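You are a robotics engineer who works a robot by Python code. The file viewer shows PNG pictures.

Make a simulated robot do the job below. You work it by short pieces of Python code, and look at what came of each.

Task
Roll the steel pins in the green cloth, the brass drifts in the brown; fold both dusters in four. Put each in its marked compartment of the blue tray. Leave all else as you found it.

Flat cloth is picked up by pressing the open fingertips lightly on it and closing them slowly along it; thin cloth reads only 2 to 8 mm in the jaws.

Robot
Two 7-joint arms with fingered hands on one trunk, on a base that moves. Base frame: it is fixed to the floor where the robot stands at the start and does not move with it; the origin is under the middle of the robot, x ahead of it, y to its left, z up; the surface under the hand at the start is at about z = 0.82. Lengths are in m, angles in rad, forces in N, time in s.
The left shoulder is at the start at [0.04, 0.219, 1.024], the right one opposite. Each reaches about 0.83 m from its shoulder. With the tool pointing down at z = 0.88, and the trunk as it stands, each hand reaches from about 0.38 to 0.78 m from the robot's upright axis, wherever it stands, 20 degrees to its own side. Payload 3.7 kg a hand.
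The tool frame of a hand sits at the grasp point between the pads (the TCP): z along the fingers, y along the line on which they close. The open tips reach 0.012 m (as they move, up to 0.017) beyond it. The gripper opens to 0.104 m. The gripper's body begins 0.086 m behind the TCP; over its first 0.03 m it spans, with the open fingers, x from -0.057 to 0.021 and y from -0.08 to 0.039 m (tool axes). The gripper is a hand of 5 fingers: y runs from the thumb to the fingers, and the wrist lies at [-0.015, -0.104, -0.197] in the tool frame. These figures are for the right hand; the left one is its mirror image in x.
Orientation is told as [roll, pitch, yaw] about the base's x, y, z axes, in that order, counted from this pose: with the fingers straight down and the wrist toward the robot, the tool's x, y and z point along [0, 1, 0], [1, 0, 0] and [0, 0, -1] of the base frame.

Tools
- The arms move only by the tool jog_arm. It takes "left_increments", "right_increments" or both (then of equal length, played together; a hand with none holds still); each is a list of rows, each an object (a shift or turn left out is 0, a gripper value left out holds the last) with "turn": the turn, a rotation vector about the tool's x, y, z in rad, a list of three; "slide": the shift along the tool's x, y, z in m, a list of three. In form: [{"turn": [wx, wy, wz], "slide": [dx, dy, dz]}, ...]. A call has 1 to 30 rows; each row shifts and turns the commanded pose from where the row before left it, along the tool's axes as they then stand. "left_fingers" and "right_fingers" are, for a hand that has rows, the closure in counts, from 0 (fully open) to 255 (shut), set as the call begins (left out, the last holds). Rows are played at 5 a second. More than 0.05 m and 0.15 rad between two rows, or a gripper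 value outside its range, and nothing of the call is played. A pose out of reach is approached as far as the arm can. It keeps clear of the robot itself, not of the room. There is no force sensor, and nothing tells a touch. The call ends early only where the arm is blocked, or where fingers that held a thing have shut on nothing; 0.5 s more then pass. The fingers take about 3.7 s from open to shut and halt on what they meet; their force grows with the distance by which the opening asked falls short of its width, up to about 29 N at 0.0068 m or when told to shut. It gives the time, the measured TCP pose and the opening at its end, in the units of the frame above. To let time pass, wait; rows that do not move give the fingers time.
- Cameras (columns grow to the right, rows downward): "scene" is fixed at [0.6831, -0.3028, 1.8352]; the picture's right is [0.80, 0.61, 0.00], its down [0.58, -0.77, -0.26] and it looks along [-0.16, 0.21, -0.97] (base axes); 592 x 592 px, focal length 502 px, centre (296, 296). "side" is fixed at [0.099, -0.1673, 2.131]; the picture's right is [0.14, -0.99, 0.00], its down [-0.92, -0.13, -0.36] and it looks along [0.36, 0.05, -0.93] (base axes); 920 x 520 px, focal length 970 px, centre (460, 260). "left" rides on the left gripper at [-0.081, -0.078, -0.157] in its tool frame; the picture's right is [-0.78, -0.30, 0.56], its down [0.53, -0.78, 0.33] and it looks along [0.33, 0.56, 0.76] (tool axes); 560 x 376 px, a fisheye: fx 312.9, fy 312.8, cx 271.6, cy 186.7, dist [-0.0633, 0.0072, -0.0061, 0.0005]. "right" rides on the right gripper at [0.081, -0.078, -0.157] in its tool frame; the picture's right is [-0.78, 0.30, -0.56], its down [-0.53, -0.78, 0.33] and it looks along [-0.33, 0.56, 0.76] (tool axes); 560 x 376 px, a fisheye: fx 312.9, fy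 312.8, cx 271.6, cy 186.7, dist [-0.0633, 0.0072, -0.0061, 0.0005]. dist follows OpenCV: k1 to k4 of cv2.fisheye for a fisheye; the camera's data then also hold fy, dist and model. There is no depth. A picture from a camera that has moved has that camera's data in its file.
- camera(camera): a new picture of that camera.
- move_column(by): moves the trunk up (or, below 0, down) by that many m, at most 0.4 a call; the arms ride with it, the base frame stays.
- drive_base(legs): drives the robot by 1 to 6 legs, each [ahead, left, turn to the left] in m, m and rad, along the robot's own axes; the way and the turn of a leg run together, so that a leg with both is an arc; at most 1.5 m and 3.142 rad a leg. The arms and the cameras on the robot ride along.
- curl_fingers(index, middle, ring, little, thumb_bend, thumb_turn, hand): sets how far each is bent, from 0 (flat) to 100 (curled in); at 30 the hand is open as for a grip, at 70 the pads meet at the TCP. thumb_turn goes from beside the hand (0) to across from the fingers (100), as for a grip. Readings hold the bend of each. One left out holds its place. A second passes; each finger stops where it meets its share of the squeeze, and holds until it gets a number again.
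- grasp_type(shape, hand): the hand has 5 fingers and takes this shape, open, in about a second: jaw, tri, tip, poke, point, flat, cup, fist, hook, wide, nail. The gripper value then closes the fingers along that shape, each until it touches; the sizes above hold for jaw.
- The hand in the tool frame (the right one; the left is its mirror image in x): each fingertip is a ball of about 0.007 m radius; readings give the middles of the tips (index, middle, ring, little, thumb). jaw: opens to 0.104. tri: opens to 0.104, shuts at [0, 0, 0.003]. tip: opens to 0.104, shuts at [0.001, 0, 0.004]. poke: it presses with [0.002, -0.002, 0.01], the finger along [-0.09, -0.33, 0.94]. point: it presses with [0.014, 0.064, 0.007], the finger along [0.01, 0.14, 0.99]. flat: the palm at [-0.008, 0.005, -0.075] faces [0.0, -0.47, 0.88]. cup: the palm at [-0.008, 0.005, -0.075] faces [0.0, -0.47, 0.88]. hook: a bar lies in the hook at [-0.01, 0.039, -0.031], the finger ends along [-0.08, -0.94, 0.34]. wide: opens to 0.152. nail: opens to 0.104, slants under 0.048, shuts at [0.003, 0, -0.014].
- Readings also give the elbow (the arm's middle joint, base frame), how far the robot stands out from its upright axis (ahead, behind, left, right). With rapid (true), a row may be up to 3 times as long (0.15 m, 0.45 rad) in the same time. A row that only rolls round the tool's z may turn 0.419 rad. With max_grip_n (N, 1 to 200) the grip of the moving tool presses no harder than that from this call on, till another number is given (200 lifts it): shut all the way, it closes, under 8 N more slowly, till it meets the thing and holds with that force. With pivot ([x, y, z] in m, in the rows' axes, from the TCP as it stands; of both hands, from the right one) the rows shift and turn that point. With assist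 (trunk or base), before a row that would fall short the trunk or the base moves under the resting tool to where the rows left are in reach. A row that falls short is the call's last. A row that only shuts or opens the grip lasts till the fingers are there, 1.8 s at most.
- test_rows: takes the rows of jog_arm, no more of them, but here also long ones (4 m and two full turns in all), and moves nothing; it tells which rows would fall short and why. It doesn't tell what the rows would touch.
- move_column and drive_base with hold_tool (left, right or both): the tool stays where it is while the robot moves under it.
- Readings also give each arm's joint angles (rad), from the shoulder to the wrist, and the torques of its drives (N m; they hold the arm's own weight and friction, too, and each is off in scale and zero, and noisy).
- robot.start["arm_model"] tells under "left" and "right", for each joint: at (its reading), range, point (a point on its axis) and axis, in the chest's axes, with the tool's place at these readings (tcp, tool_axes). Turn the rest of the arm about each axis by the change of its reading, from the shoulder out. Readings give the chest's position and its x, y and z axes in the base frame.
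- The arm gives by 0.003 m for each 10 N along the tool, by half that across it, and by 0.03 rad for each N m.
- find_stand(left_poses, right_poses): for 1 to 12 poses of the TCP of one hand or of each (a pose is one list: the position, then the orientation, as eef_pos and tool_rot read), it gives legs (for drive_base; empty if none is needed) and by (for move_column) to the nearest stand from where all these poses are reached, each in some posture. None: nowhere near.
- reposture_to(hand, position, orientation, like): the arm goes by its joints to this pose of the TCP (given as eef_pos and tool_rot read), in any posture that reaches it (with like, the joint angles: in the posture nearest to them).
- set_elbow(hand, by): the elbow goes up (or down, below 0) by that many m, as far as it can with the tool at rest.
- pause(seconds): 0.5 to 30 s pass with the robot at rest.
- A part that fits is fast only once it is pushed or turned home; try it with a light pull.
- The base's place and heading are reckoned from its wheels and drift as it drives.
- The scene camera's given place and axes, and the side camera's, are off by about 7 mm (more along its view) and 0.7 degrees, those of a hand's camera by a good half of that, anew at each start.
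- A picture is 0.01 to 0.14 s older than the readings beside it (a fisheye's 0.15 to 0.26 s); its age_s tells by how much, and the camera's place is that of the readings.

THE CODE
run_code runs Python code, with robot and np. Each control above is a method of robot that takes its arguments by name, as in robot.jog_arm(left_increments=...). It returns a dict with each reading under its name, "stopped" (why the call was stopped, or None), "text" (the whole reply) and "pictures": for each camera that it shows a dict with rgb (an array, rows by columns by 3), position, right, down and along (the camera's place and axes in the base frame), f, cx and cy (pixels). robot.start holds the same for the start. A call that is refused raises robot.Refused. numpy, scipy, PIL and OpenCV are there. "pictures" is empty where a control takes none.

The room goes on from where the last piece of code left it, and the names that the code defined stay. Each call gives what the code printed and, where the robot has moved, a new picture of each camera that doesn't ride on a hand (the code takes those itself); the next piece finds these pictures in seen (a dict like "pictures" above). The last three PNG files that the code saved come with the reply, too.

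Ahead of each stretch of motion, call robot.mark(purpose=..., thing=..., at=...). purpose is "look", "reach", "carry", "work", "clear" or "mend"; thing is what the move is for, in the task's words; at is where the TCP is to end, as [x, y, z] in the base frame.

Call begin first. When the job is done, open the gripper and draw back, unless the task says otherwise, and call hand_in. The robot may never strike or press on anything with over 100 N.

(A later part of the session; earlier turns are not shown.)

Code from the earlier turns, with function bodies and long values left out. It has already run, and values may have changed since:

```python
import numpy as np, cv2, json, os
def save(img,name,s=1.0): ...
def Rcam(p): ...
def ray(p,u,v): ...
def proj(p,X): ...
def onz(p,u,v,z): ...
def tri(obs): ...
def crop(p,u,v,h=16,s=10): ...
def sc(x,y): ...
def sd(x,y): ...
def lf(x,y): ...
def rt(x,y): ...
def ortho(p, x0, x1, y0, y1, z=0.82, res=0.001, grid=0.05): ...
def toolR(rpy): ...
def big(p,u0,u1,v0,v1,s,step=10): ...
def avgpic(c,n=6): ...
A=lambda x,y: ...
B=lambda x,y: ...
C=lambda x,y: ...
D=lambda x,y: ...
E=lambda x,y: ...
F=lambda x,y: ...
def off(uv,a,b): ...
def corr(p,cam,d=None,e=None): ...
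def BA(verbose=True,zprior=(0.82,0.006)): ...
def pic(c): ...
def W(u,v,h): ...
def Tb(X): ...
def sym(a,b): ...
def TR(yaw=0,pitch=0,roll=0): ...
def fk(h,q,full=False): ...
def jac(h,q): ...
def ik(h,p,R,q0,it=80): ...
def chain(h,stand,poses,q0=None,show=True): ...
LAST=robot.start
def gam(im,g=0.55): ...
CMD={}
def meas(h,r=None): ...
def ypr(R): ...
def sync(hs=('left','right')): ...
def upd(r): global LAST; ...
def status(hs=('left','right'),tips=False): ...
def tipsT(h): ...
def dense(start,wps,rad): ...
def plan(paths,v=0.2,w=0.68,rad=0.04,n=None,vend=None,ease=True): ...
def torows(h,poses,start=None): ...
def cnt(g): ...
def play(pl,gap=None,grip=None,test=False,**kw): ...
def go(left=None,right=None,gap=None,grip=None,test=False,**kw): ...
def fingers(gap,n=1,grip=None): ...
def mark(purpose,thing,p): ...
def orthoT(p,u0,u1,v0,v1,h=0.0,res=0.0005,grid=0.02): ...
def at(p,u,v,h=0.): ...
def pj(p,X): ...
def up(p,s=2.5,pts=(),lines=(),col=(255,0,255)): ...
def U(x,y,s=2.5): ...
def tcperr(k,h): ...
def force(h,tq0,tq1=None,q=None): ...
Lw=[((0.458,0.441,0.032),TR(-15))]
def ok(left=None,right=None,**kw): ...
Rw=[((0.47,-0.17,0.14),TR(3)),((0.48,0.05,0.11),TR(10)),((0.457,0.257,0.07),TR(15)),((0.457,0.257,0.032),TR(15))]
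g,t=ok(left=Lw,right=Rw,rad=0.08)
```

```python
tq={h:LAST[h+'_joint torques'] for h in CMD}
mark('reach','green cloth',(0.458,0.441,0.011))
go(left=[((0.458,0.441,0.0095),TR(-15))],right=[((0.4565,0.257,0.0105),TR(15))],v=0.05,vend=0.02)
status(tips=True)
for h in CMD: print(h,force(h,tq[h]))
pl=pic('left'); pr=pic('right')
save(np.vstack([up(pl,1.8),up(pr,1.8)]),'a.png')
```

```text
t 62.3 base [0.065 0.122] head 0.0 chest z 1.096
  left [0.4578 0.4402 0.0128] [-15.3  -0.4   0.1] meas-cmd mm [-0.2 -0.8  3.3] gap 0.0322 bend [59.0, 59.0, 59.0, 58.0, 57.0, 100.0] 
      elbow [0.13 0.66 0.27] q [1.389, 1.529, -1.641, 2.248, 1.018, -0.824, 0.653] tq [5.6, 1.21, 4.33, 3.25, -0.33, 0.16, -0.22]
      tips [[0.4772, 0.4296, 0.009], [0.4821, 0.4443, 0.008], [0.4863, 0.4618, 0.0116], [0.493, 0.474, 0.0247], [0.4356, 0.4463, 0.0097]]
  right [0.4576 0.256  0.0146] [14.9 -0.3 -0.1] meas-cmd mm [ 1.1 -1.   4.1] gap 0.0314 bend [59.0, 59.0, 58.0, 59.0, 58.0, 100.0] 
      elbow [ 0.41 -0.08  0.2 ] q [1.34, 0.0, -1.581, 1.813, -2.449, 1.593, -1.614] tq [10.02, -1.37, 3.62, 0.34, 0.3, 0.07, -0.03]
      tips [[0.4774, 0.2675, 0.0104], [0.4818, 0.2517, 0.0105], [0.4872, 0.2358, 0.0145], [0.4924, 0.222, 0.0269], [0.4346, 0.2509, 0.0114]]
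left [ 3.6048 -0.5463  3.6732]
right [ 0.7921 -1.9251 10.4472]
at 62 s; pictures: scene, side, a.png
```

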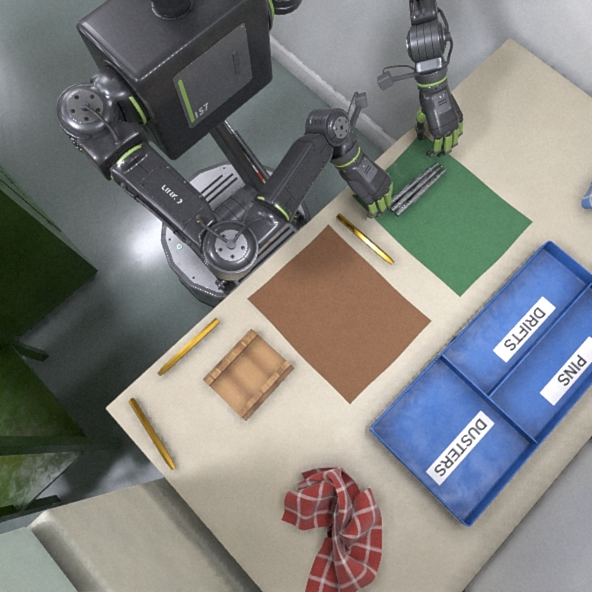

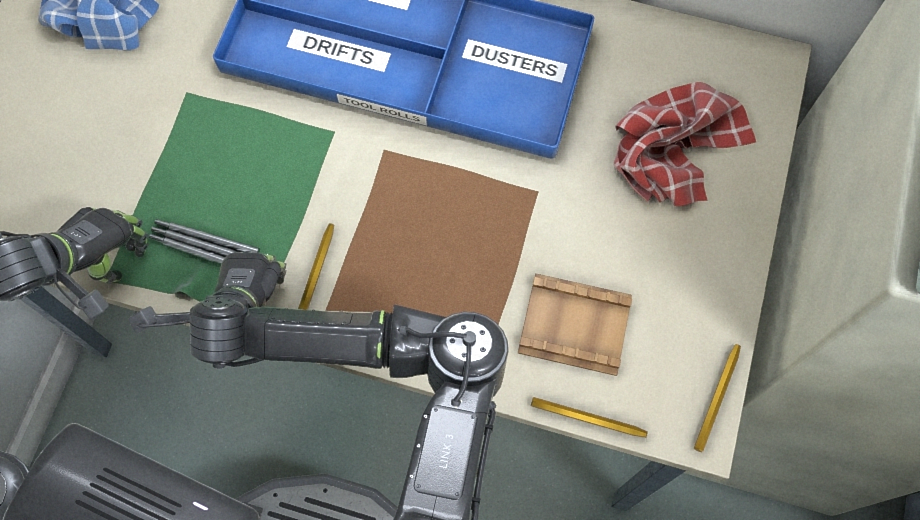

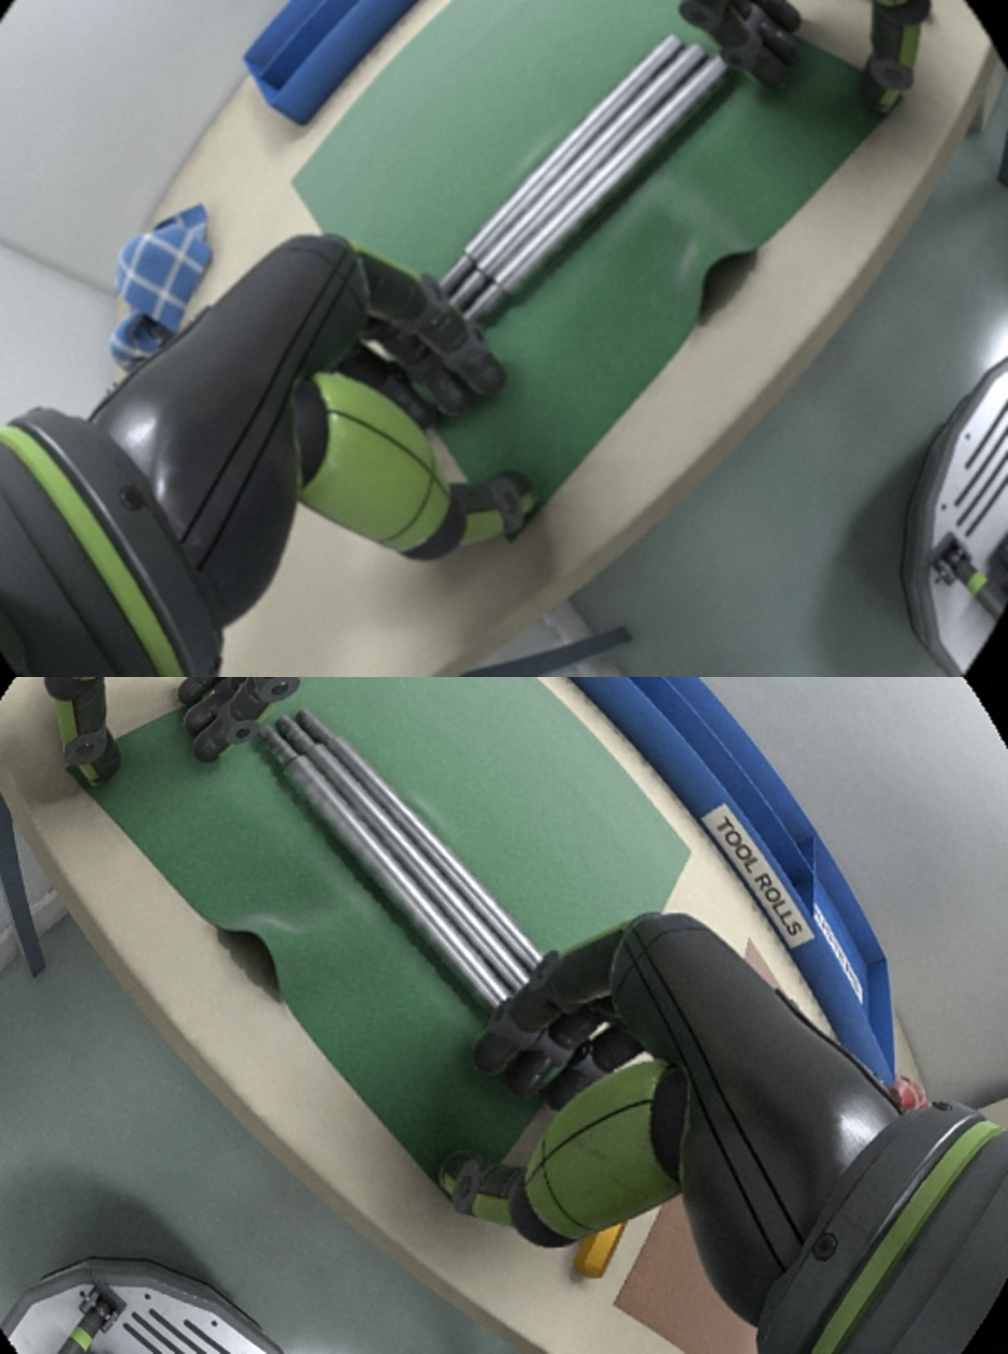

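```python
mark('work','green cloth',(0.471,0.443,0.012))
go(left=[((0.471,0.4425,0.0098),TR(-15))],right=[((0.4695,0.2555,0.0123),TR(15))],v=0.011,ease=False,gap={'left':0,'right':0},grip=20)
status(tips=True)
pl=pic('left'); pr=pic('right')
save(np.vstack([up(pl,1.8),up(pr,1.8)]),'a.png')
```

```text
STOPPED: stopped in row 5 (left hand): the held thing left the tool; the commanded pose is now the measured one
t: 64.2
left_eef_pos: [0.5228, 0.3723, 0.8331]
left_tool_rot: [0.002, 0.002, -0.405]
left_finger_gap: 0.0
left_shape: jaw
left_bend: [68.0, 71.0, 72.0, 72.0, 70.0, 100.0]
left_fingertips: [[-0.0061, 0.0037, 0.0049], [0.011, 0.0008, 0.0038], [0.0281, -0.0004, 0.0003], [0.0434, 0.0013, -0.012], [0.0014, -0.0022, 0.004]]
left_joint angles: [1.395, 1.508, -1.63, 2.222, 1.042, -0.836, 0.637]
left_joint torques: [8.3, -0.09, 6.56, 3.6, -0.66, 0.95, -0.05]
left_elbow: [0.231, 0.6321, 1.0881]
right_eef_pos: [0.4976, 0.1887, 0.8365]
right_tool_rot: [0.004, 0.0, 0.12]
right_finger_gap: 0.0
right_shape: jaw
right_bend: [68.0, 71.0, 72.0, 72.0, 70.0, 100.0]
right_fingertips: [[0.0055, 0.005, 0.0054], [-
t 64.2 base [0.065 0.122] head 0.0 chest z 1.095
  left [0.4655 0.4418 0.0131] [-15.2   0.1   0.1] meas-cmd mm [0. 0. 0.] gap 0.0 bend [68.0, 71.0, 72.0, 72.0, 70.0, 100.0] 
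      elbow [0.14 0.66 0.27] q [1.395, 1.508, -1.63, 2.222, 1.042, -0.836, 0.637] tq [8.3, -0.09, 6.56, 3.6, -0.66, 0.95, -0.05]
      tips [[0.4675, 0.435, 0.0082], [0.4692, 0.4523, 0.0093], [0.4725, 0.4691, 0.0129], [0.4781, 0.4834, 0.0252], [0.4637, 0.4438, 0.0091]]
  right [0.4663 0.2565 0.0165] [14.9  0.   0.2] meas-cmd mm [0. 0. 0.] gap 0.0 bend [68.0, 71.0, 72.0, 72.0, 70.0, 100.0] 
      elbow [ 0.41 -0.08  0.21] q [1.347, 0.007, -1.573, 1.792, -2.435, 1.573, -1.637] tq [12.87, -0.1, 5.37, 0.65, -0.29, 0.13, 0.02]
      tips [[0.4697, 0.2631, 0.0111], [0.469, 0.2461, 0.0119], [0.4734, 0.2298, 0.0156], [0.4789, 0.2152, 0.0278], [0.4598, 0.2557, 0.0119]]
at 64 s; pictures: scene, side, a.png
```

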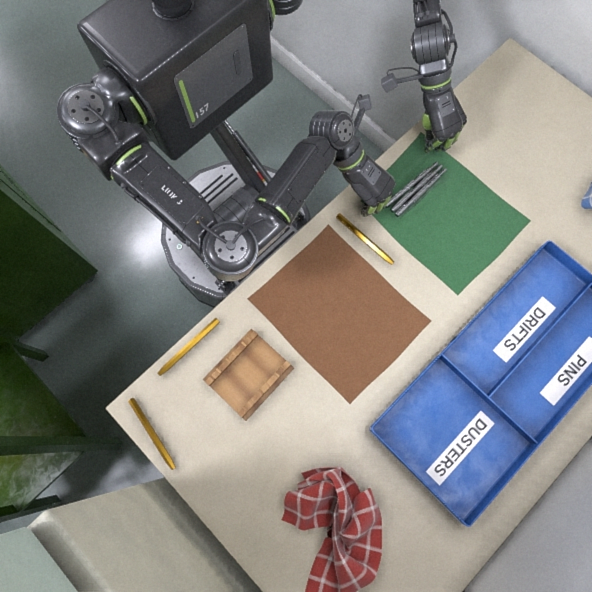

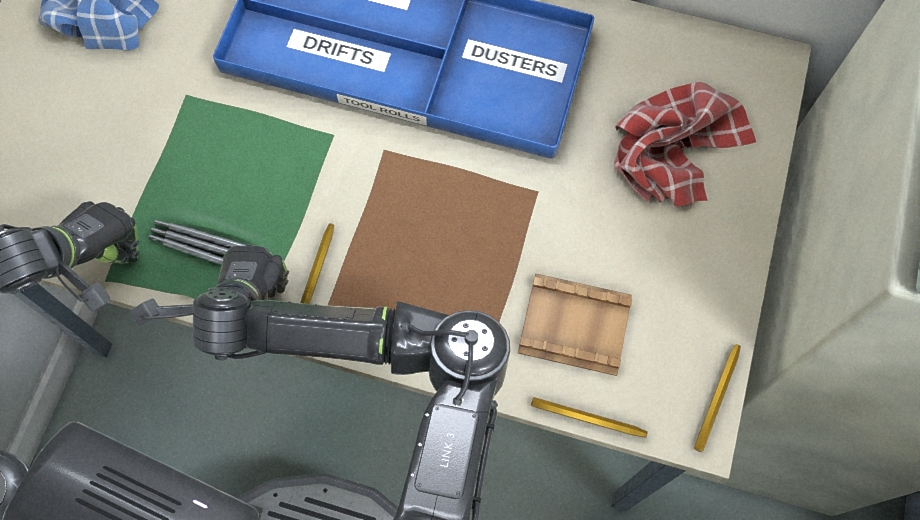

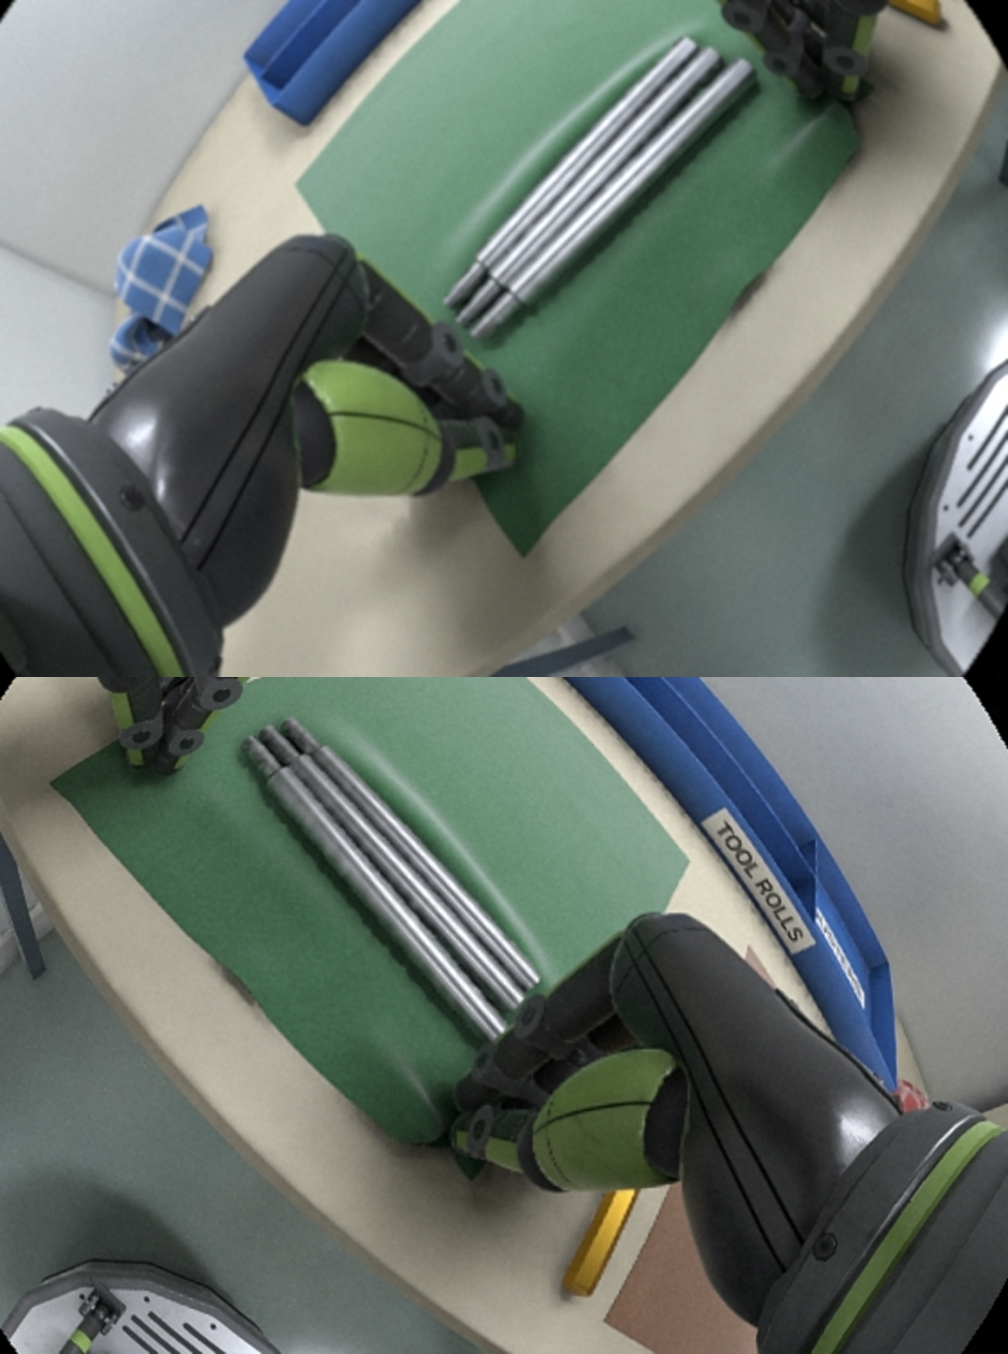

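```python
save(np.hstack([big(pl,390,520,0,110,6,0),big(pr,200,330,190,300,6,0)]),'a.png')
save(np.vstack([orthoT(p,0.39,0.6,0.14,0.52,h=0.002,res=0.0004) for p in (pl,pr)]),'b.png')
```

```text
at 64 s; pictures: a.png, b.png
```

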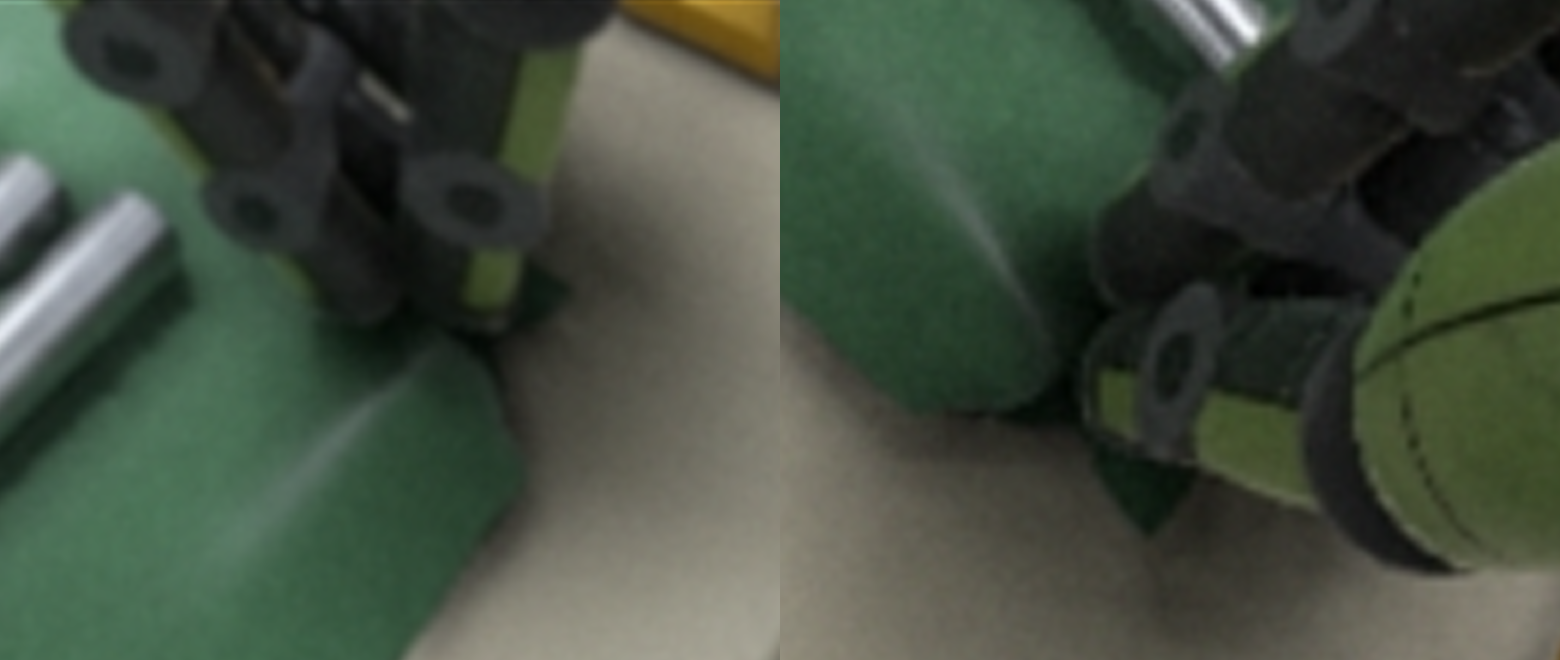

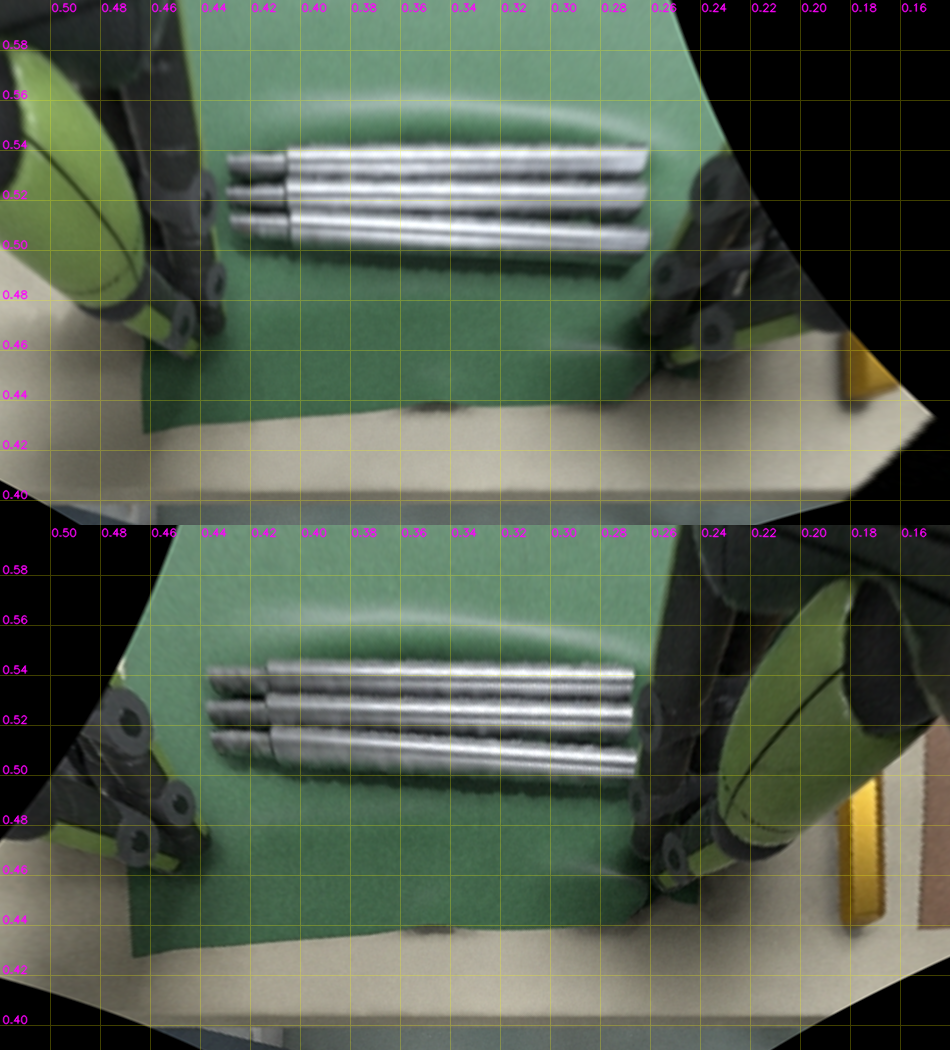

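```python
print(LAST['right_fingertips'])
mark('mend','green cloth',(0.47,0.443,0.012))
go(left=[((0.4655,0.4418,0.019),TR(-15,-1))],v=0.05,ease=False)
go(left=[((0.457,0.441,0.019),TR(-15,-2.5))],gap={'left':0.03},n=6)
off=meas('left')[0]-CMD['left'][0]; print(off)
go(left=[((0.457,0.441,0.0092-off[2]),TR(-15,-2.5))],v=0.04,ease=False)
status(['left'],tips=True)
h0=CMD['left'][0][2]
go(left=[((0.467,0.442,h0),TR(-15,-2.5))],v=0.011,ease=False,gap={'left':0.005},grip=20)
status(['left'],tips=True)
fingers({'left':0})
status(['left'],tips=True); print(LAST['left_fingertips'])
pl=pic('left'); pr=pic('right')
save(np.vstack([up(pl,1.8),up(pr,1.8)]),'a.png')
```

```text
[[0.0055, 0.005, 0.0054], [-0.0108, -0.0001, 0.0046], [-0.0277, 0.0, 0.0008], [-0.0431, 0.0016, -0.0115], [0.0009, -0.0065, 0.0046]]
[-0.0001 -0.0006 -0.0004]
t 67.4 base [0.065 0.122] head 0.0 chest z 1.096
  left [0.4565 0.4395 0.0138] [-15.3  -2.9   0. ] meas-cmd mm [-0.5 -1.5  4.2] gap 0.0307 bend [59.0, 58.0, 59.0, 59.0, 57.0, 100.0] 
      elbow [0.13 0.66 0.27] q [1.365, 1.559, -1.637, 2.272, 0.962, -0.771, 0.684] tq [4.01, 0.21, 4.38, 2.51, -0.3, 0.28, -0.16]
      tips [[0.4763, 0.4276, 0.0104], [0.4811, 0.4443, 0.0106], [0.4855, 0.4609, 0.0147], [0.4898, 0.475, 0.0273], [0.435, 0.447, 0.0096]]
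t 68.9 base [0.065 0.122] head 0.0 chest z 1.096
  left [0.4672 0.4414 0.0118] [-15.3  -3.1  -0.1] meas-cmd mm [ 0.2 -0.6  2.2] gap 0.0038 bend [70.0, 71.0, 71.0, 71.0, 69.0, 100.0] 
      elbow [0.13 0.66 0.27] q [1.363, 1.532, -1.634, 2.236, 0.972, -0.763, 0.674] tq [6.13, 1.17, 5.62, 3.86, -0.5, 0.47, -0.1]
      tips [[0.4715, 0.4339, 0.0086], [0.4744, 0.4499, 0.0108], [0.4772, 0.468, 0.012], [0.4836, 0.4816, 0.0242], [0.4626, 0.4439, 0.0104]]
t 69.7 base [0.065 0.122] head 0.0 chest z 1.096
  left [0.4675 0.441  0.012 ] [-15.3  -3.1  -0.1] meas-cmd mm [ 0.5 -1.   2.4] gap 0.0 bend [71.0, 71.0, 71.0, 71.0, 73.0, 100.0] 
      elbow [0.13 0.66 0.27] q [1.363, 1.532, -1.634, 2.236, 0.972, -0.763, 0.675] tq [6.21, 0.9, 4.68, 2.91, -0.52, 0.18, -0.11]
      tips [[0.4702, 0.4326, 0.0095], [0.4746, 0.4505, 0.0105], [0.4766, 0.4675, 0.0117], [0.4817, 0.4821, 0.0241], [0.47, 0.4412, 0.013]]
[[-0.0074, 0.0046, 0.0028], [0.011, 0.0042, 0.0017], [0.0279, 0.0018, 0.0003], [0.0433, 0.0035, -0.012], [0.0008, 0.0024, -0.0009]]
at 70 s; pictures: scene, side, a.png
```

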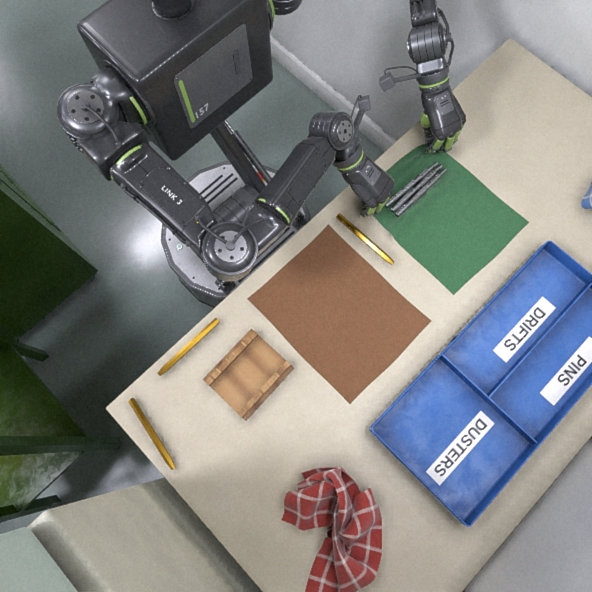

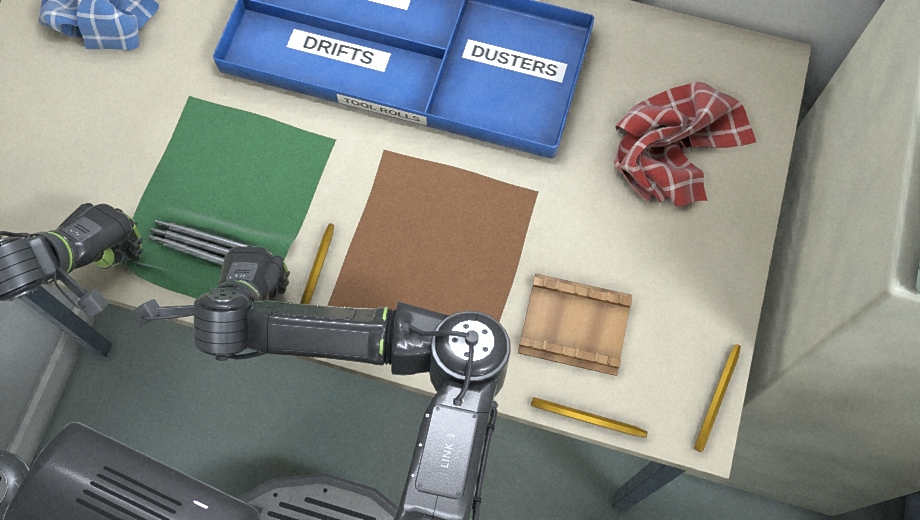

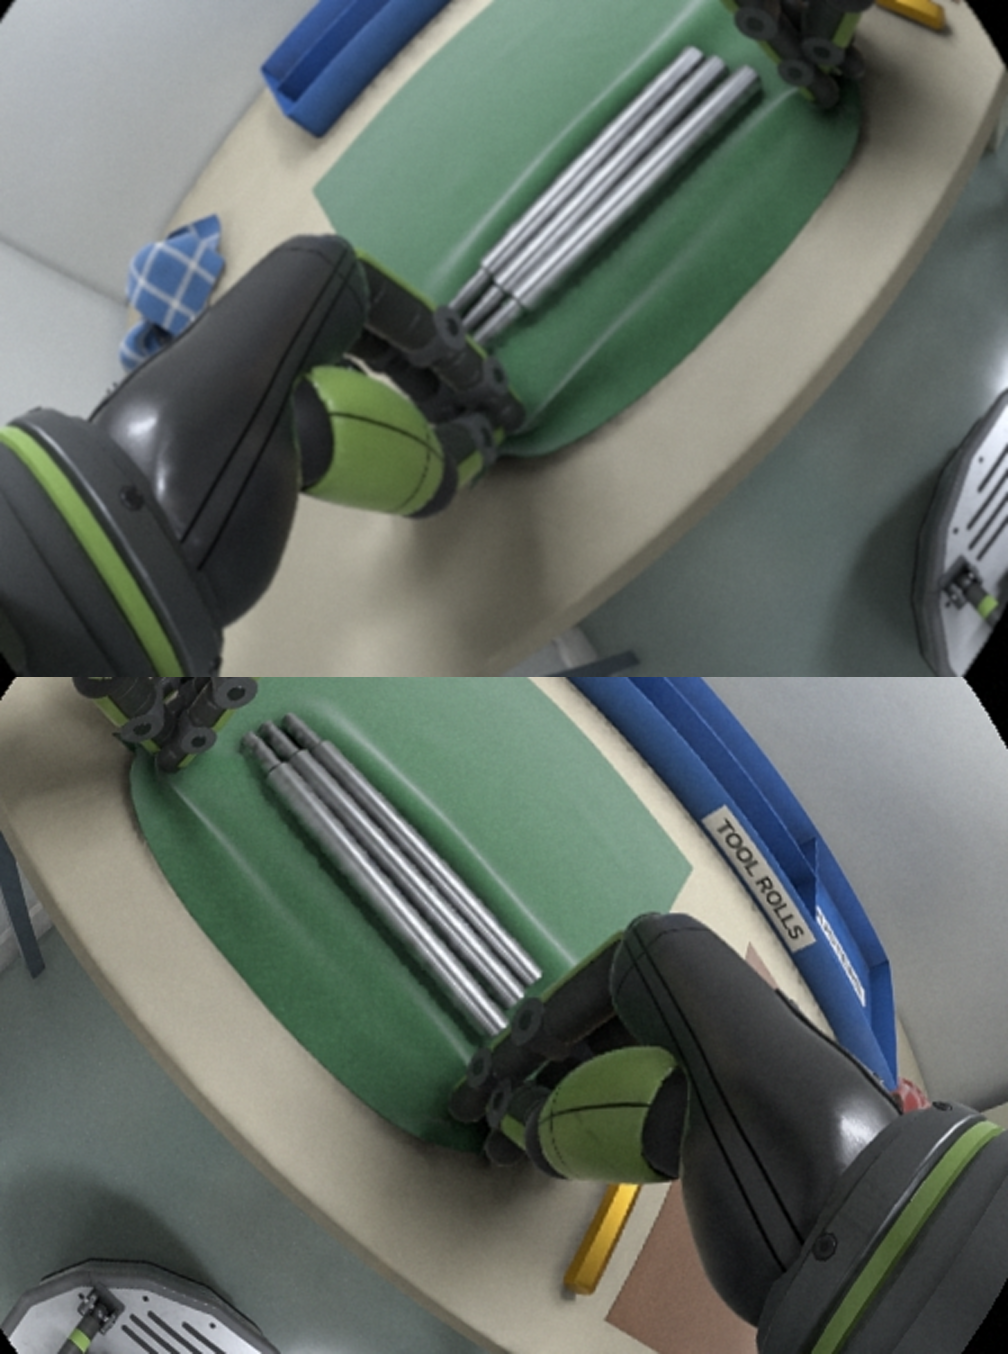

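```python
print(LAST['right_fingertips'],LAST['right_bend'])
mark('work','green cloth',(0.49,0.443,0.035))
go(left=[((0.469,0.442,0.022),TR(-15,-2.5)),((0.487,0.443,0.034),TR(-15,-2))],right=[((0.468,0.2565,0.024),TR(15)),((0.486,0.2555,0.035),TR(15))],v=0.05,rad=0.01)
status(tips=False); print(LAST['left_fingertips'],LAST['right_fingertips'])
pl=pic('left'); pr=pic('right')
save(np.vstack([up(pl,1.8),up(pr,1.8)]),'a.png')
```

```text
[[0.0089, 0.0012, 0.0026], [-0.0102, -0.0077, -0.0005], [-0.0277, 0.0, 0.0008], [-0.0431, 0.0016, -0.0115], [-0.0016, 0.0085, -0.0006]] [71.0, 74.0, 72.0, 72.0, 70.0, 100.0]
t 71.1 base [0.065 0.122] head 0.0 chest z 1.095
  left [0.4867 0.4426 0.0335] [-15.2  -2.3   0.1] meas-cmd mm [-0.3 -0.4 -0.5] gap 0.0 bend [71.0, 71.0, 71.0, 71.0, 74.0, 100.0] 
      elbow [0.15 0.66 0.27] q [1.407, 1.487, -1.578, 2.185, 1.087, -0.838, 0.602] tq [10.18, 0.68, 7.82, 3.4, -0.55, 0.92, -0.13]
  right [0.486  0.2544 0.0338] [14.9  0.1  0.1] meas-cmd mm [-0.  -1.1 -1.2] gap 0.0 bend [70.0, 75.0, 71.0, 71.0, 70.0, 100.0] 
      elbow [ 0.41 -0.08  0.22] q [1.386, 0.017, -1.539, 1.751, -2.391, 1.552, -1.691] tq [14.84, -0.72, 6.84, 0.81, -0.78, -0.12, 0.05]
[[-0.0077, 0.0036, 0.0037], [0.0123, 0.0042, 0.0028], [0.0281, 0.0031, 0.0007], [0.0424, 0.0042, -0.0122], [0.0013, 0.0033, -0.0017]] [[0.0066, 0.0046, 0.0043], [-0.0104, -0.0064, -0.0017], [-0.0271, 0.0038, 0.0014], [-0.0419, 0.0048, -0.0119], [-0.0008, 0.0075, -0.0008]]
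at 71 s; pictures: scene, side, a.png
```

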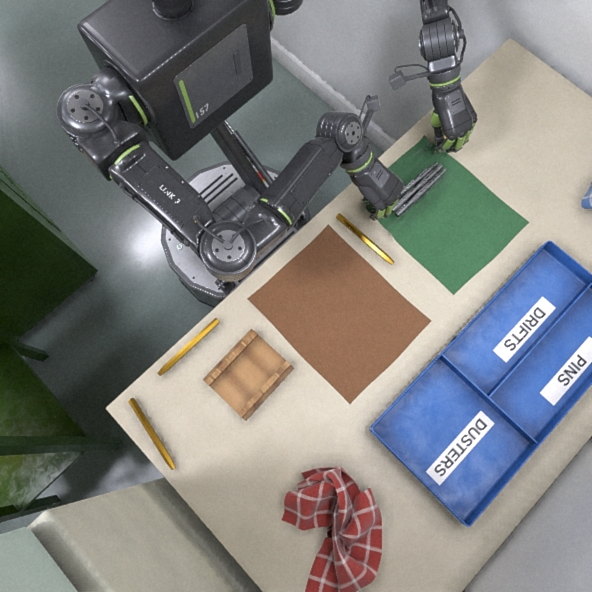

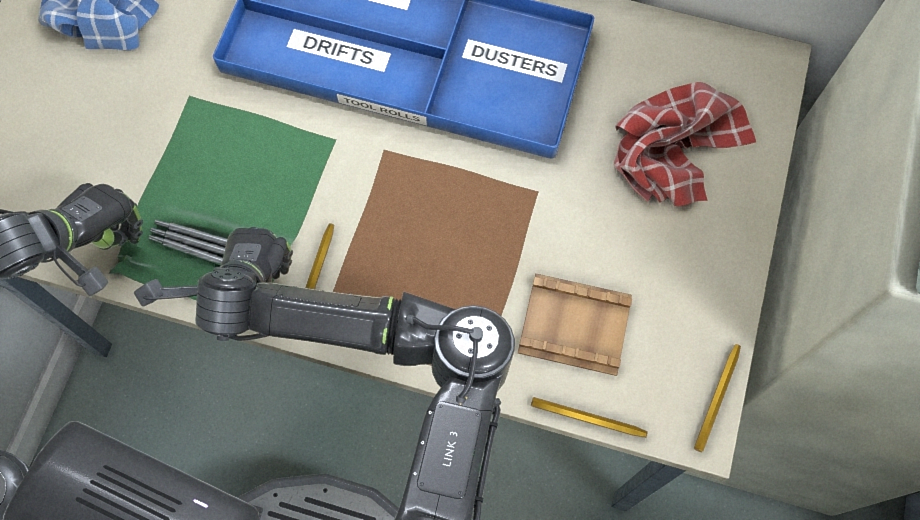

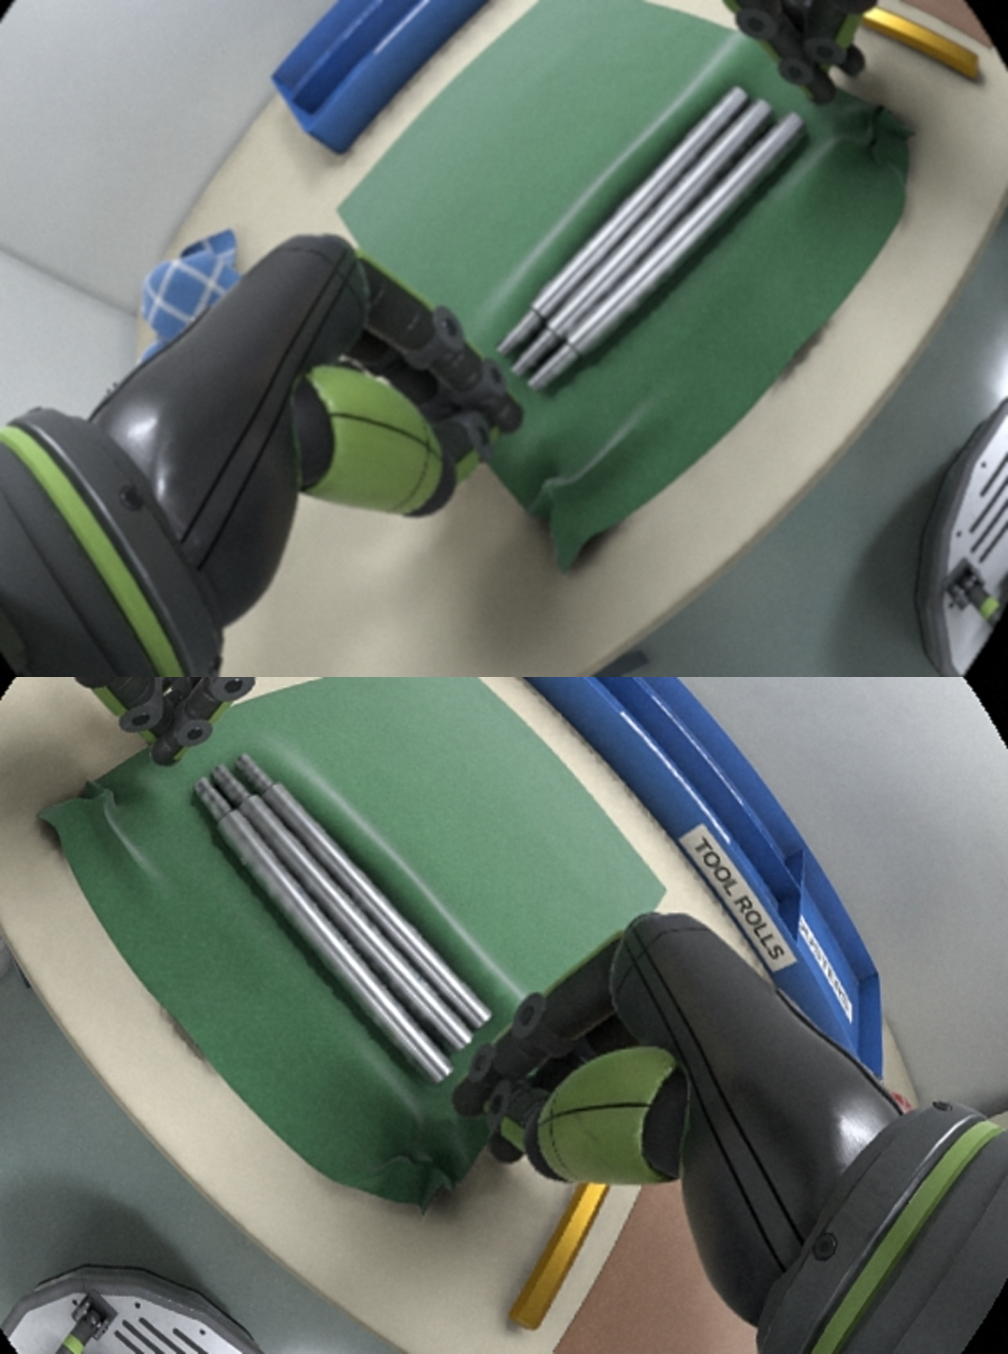

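```python
save(np.vstack([orthoT(p,0.39,0.6,0.14,0.52,h=0.002,res=0.0004) for p in (pl,pr)]),'b.png')
mark('mend','green cloth',(0.46,0.445,0.03))
upd(robot.grasp_type(shape='tip',hand='left')); upd(robot.grasp_type(shape='tip',hand='right'))
print(LAST['left_fingertips'],LAST['right_fingertips'])
go(left=[((0.46,0.443,0.03),TR(-15,-1))],right=[((0.46,0.254,0.03),TR(15,-1))],gap={'left':0.034,'right':0.034},n=13)
status(); print(LAST['left_fingertips'],LAST['right_fingertips'])
pl=pic('left'); pr=pic('right')
save(np.vstack([up(pl,1.8),up(pr,1.8)]),'a.png')
```

```text
[[0.0007, 0.059, 0.0022], [0.0076, -0.004, -0.0472], [0.0239, -0.007, -0.0559], [0.0359, -0.0081, -0.062], [-0.0006, -0.0603, 0.0019]] [[0.0057, 0.0563, 0.0033], [-0.0132, -0.005, -0.0447], [-0.0248, -0.0068, -0.0522], [-0.0357, -0.0088, -0.0592], [-0.0051, -0.0586, 0.0]]
t 76.2 base [0.065 0.122] head 0.0 chest z 1.095
  left [0.4603 0.4424 0.0297] [-15.3  -1.2  -0. ] meas-cmd mm [ 0.3 -0.6 -0.3] gap 0.0331 bend [57.0, 93.0, 95.0, 96.0, 58.0, 100.0] 
      elbow [0.13 0.66 0.27] q [1.388, 1.55, -1.58, 2.258, 1.072, -0.846, 0.62] tq [7.63, 0.54, 6.7, 3.16, -0.57, 0.74, -0.12]
  right [0.4595 0.253  0.0282] [15.  -0.9  0.1] meas-cmd mm [-0.5 -1.  -1.8] gap 0.0655 bend [40.0, 92.0, 95.0, 96.0, 51.0, 100.0] 
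      elbow [ 0.41 -0.08  0.21] q [1.372, 0.014, -1.571, 1.841, -2.426, 1.6, -1.609] tq [14.04, -0.58, 6.86, 0.39, -0.72, -0.05, -0.01]
[[-0.0001, 0.0249, 0.0046], [0.0094, -0.0035, -0.0467], [0.0251, -0.0076, -0.0558], [0.0373, -0.0083, -0.0621], [0.0003, -0.0253, 0.0024]] [[0.0013, 0.0427, 0.006], [-0.0106, -0.0035, -0.046], [-0.0247, -0.0069, -0.0553], [-0.037, -0.0084, -0.0613], [0.0001, -0.0245, 0.0025]]
at 76 s; pictures: scene, side, b.png, a.png
```

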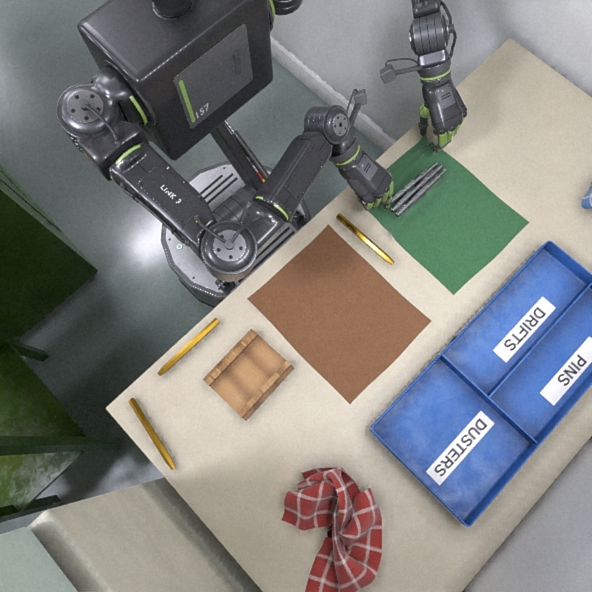

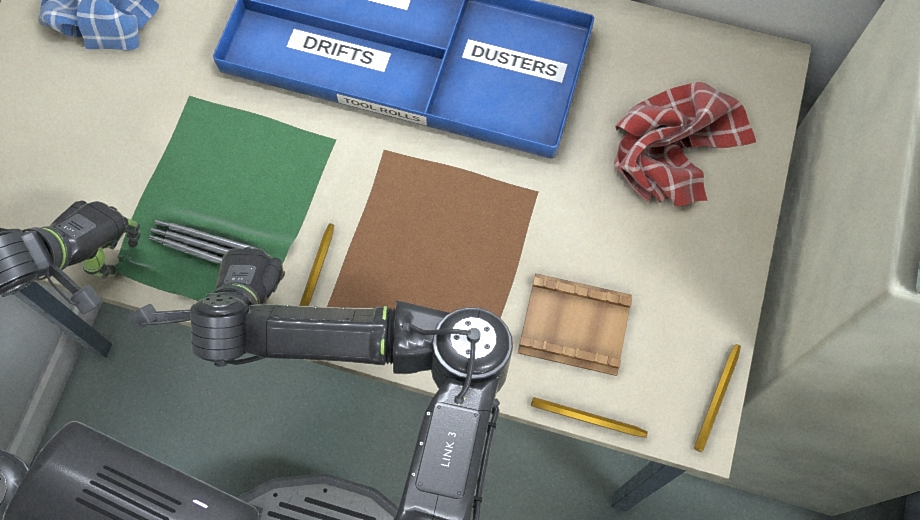

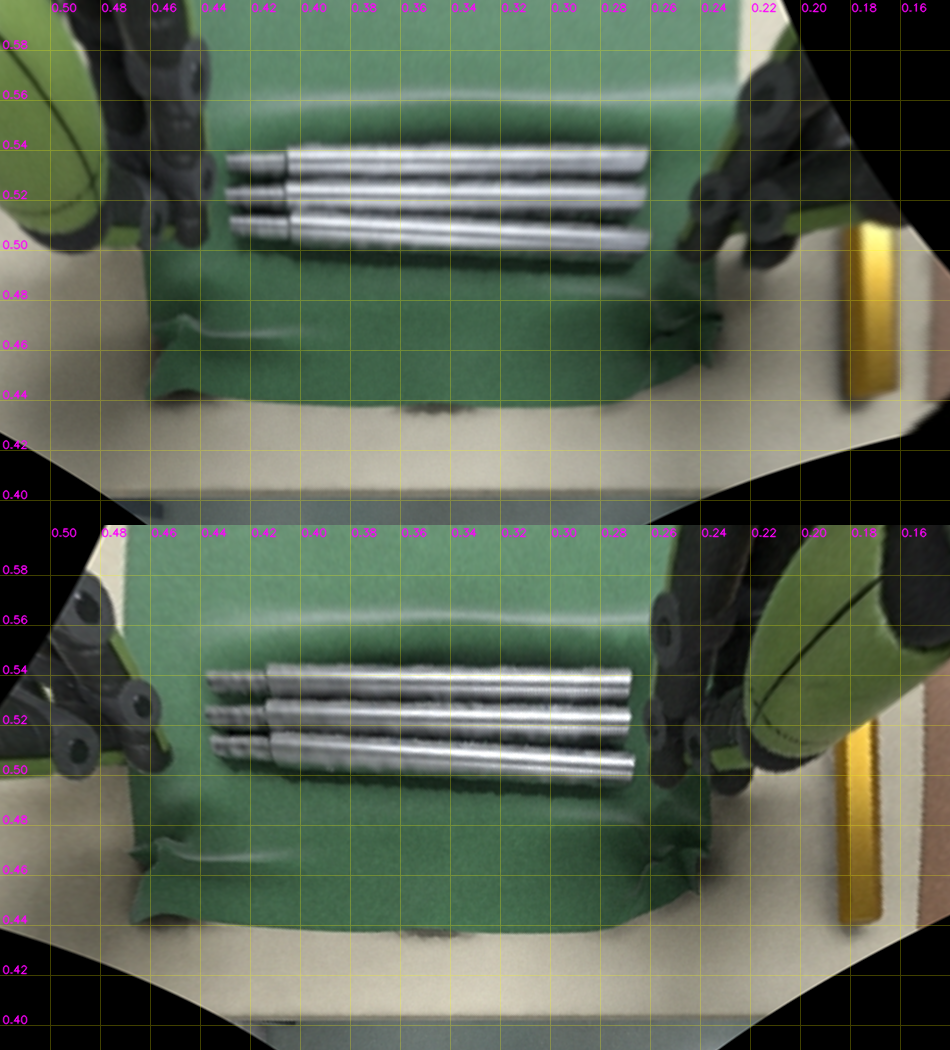

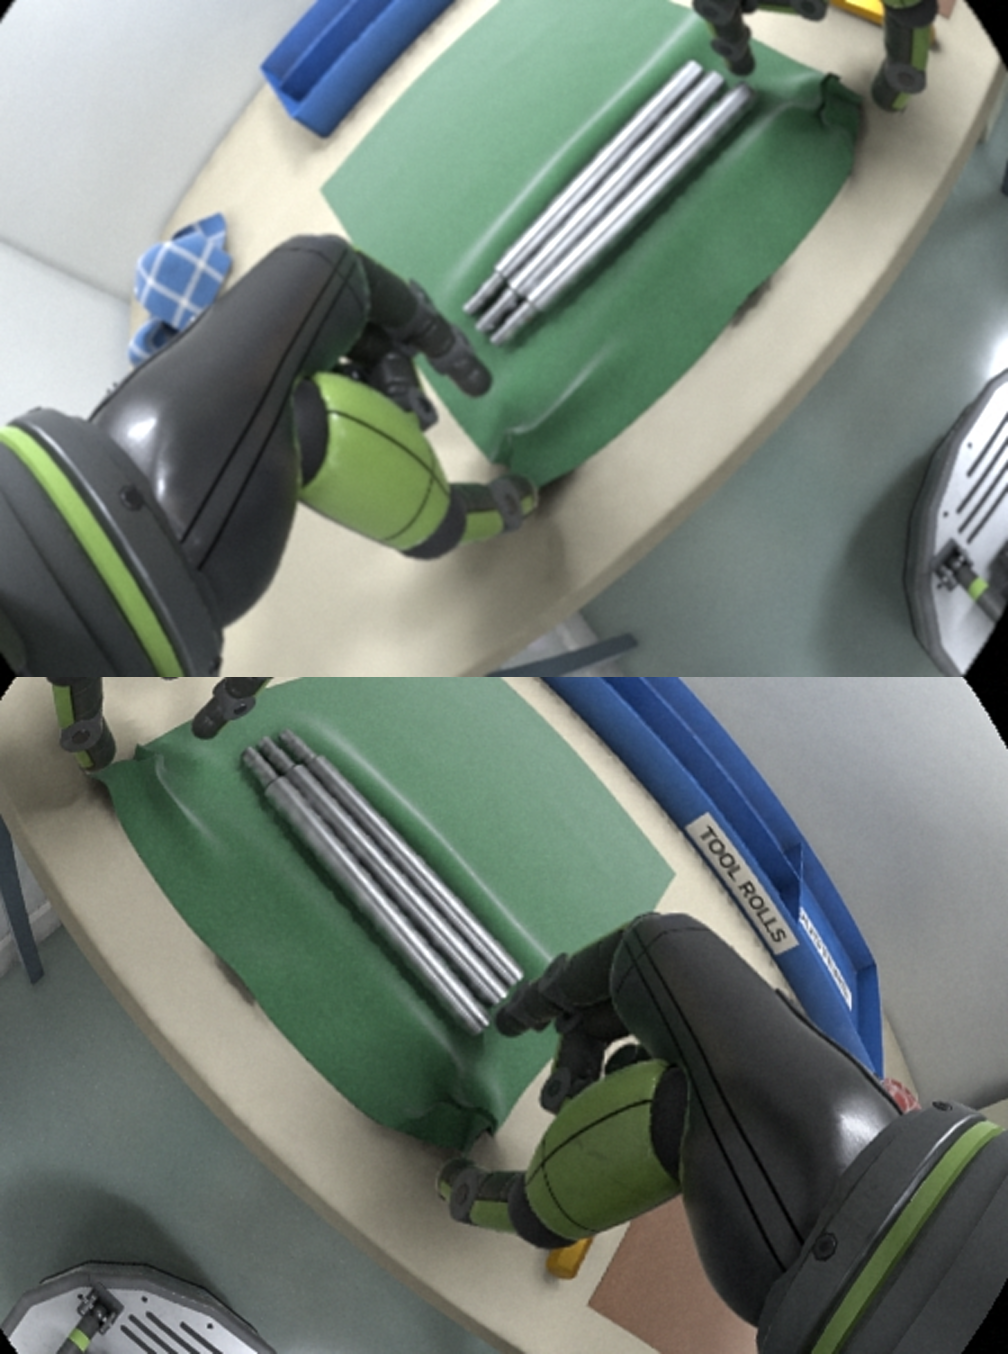

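```python
mark('mend','green cloth',(0.464,0.446,0.012))
go(left=[((0.4635,0.444,0.022),TR(-15,-3))],right=[((0.466,0.2545,0.024),TR(15,-3))],gap={'right':0.029},n=7)
status(); print(LAST['left_fingertips'],LAST['right_fingertips'])
```

```text
t 78.3 base [0.065 0.122] head 0.0 chest z 1.095
  left [0.4635 0.4437 0.0218] [-15.3  -2.9  -0.1] meas-cmd mm [ 0.  -0.3 -0.2] gap 0.0331 bend [57.0, 93.0, 95.0, 96.0, 58.0, 100.0] 
      elbow [0.13 0.66 0.27] q [1.361, 1.555, -1.597, 2.253, 1.016, -0.787, 0.642] tq [7.57, 0.67, 6.63, 2.86, -0.59, 1.06, -0.06]
  right [0.4655 0.2536 0.0221] [14.9 -2.8  0. ] meas-cmd mm [-0.5 -0.9 -1.9] gap 0.0528 bend [43.0, 93.0, 95.0, 96.0, 59.0, 100.0] 
      elbow [ 0.41 -0.08  0.21] q [1.367, 0.017, -1.595, 1.84, -2.471, 1.583, -1.595] tq [13.95, -1.44, 6.93, 0.62, -0.8, 0.01, 0.02]
[[-0.0001, 0.0249, 0.0046], [0.0094, -0.0035, -0.0467], [0.0251, -0.0076, -0.0558], [0.0373, -0.0083, -0.0621], [0.0003, -0.0253, 0.0024]] [[0.0007, 0.0409, 0.0047], [-0.0088, -0.0028, -0.0466], [-0.025, -0.0081, -0.055], [-0.0359, -0.0082, -0.0626], [0.0001, -0.022, 0.003]]
at 78 s; pictures: scene, side
```

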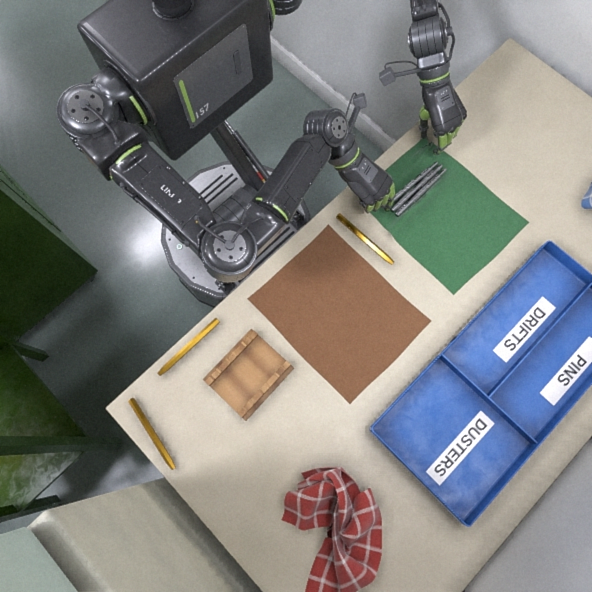

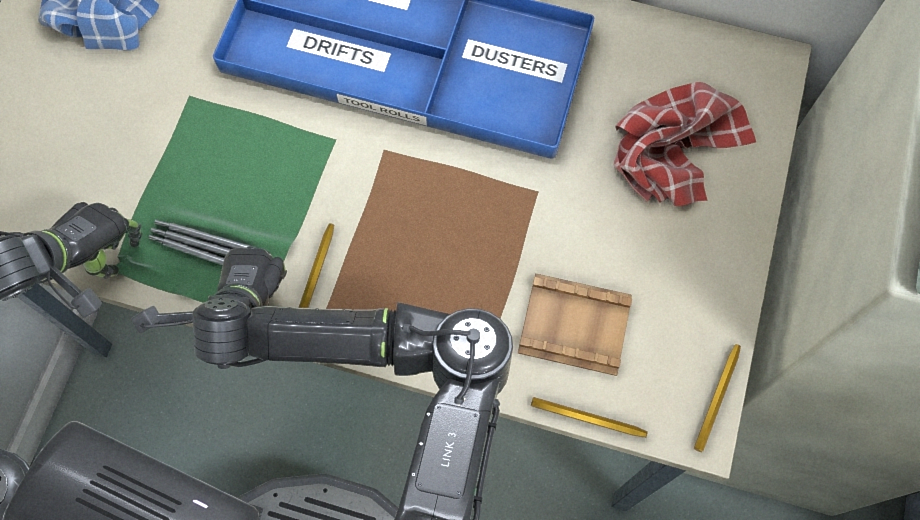

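```python
go(right=[((0.466,0.2545,0.030),TR(15,-3))],gap={'right':0.076},n=8)
print(LAST['right_fingertips'],LAST['right_bend'],LAST['right_finger_gap'])
fingers({'right':0.03})
print(LAST['right_fingertips'],LAST['right_bend'],LAST['right_finger_gap'])
pl=pic('left'); pr=pic('right')
save(np.vstack([up(pl,1.8),up(pr,1.8)]),'a.png')
```

```text
[[0.0002, 0.0451, 0.0043], [-0.009, -0.0041, -0.0478], [-0.0252, -0.0067, -0.0557], [-0.0359, -0.0082, -0.0626], [0.0001, -0.0462, 0.0026]] [41.0, 93.0, 95.0, 96.0, 40.0, 99.0] 0.0754
[[-0.0002, 0.0226, 0.0037], [-0.009, -0.0041, -0.0478], [-0.0252, -0.0067, -0.0557], [-0.0372, -0.0086, -0.0624], [-0.0004, -0.0227, 0.0029]] [58.0, 93.0, 95.0, 96.0, 59.0, 100.0] 0.0266
at 83 s; pictures: scene, side, a.png
```

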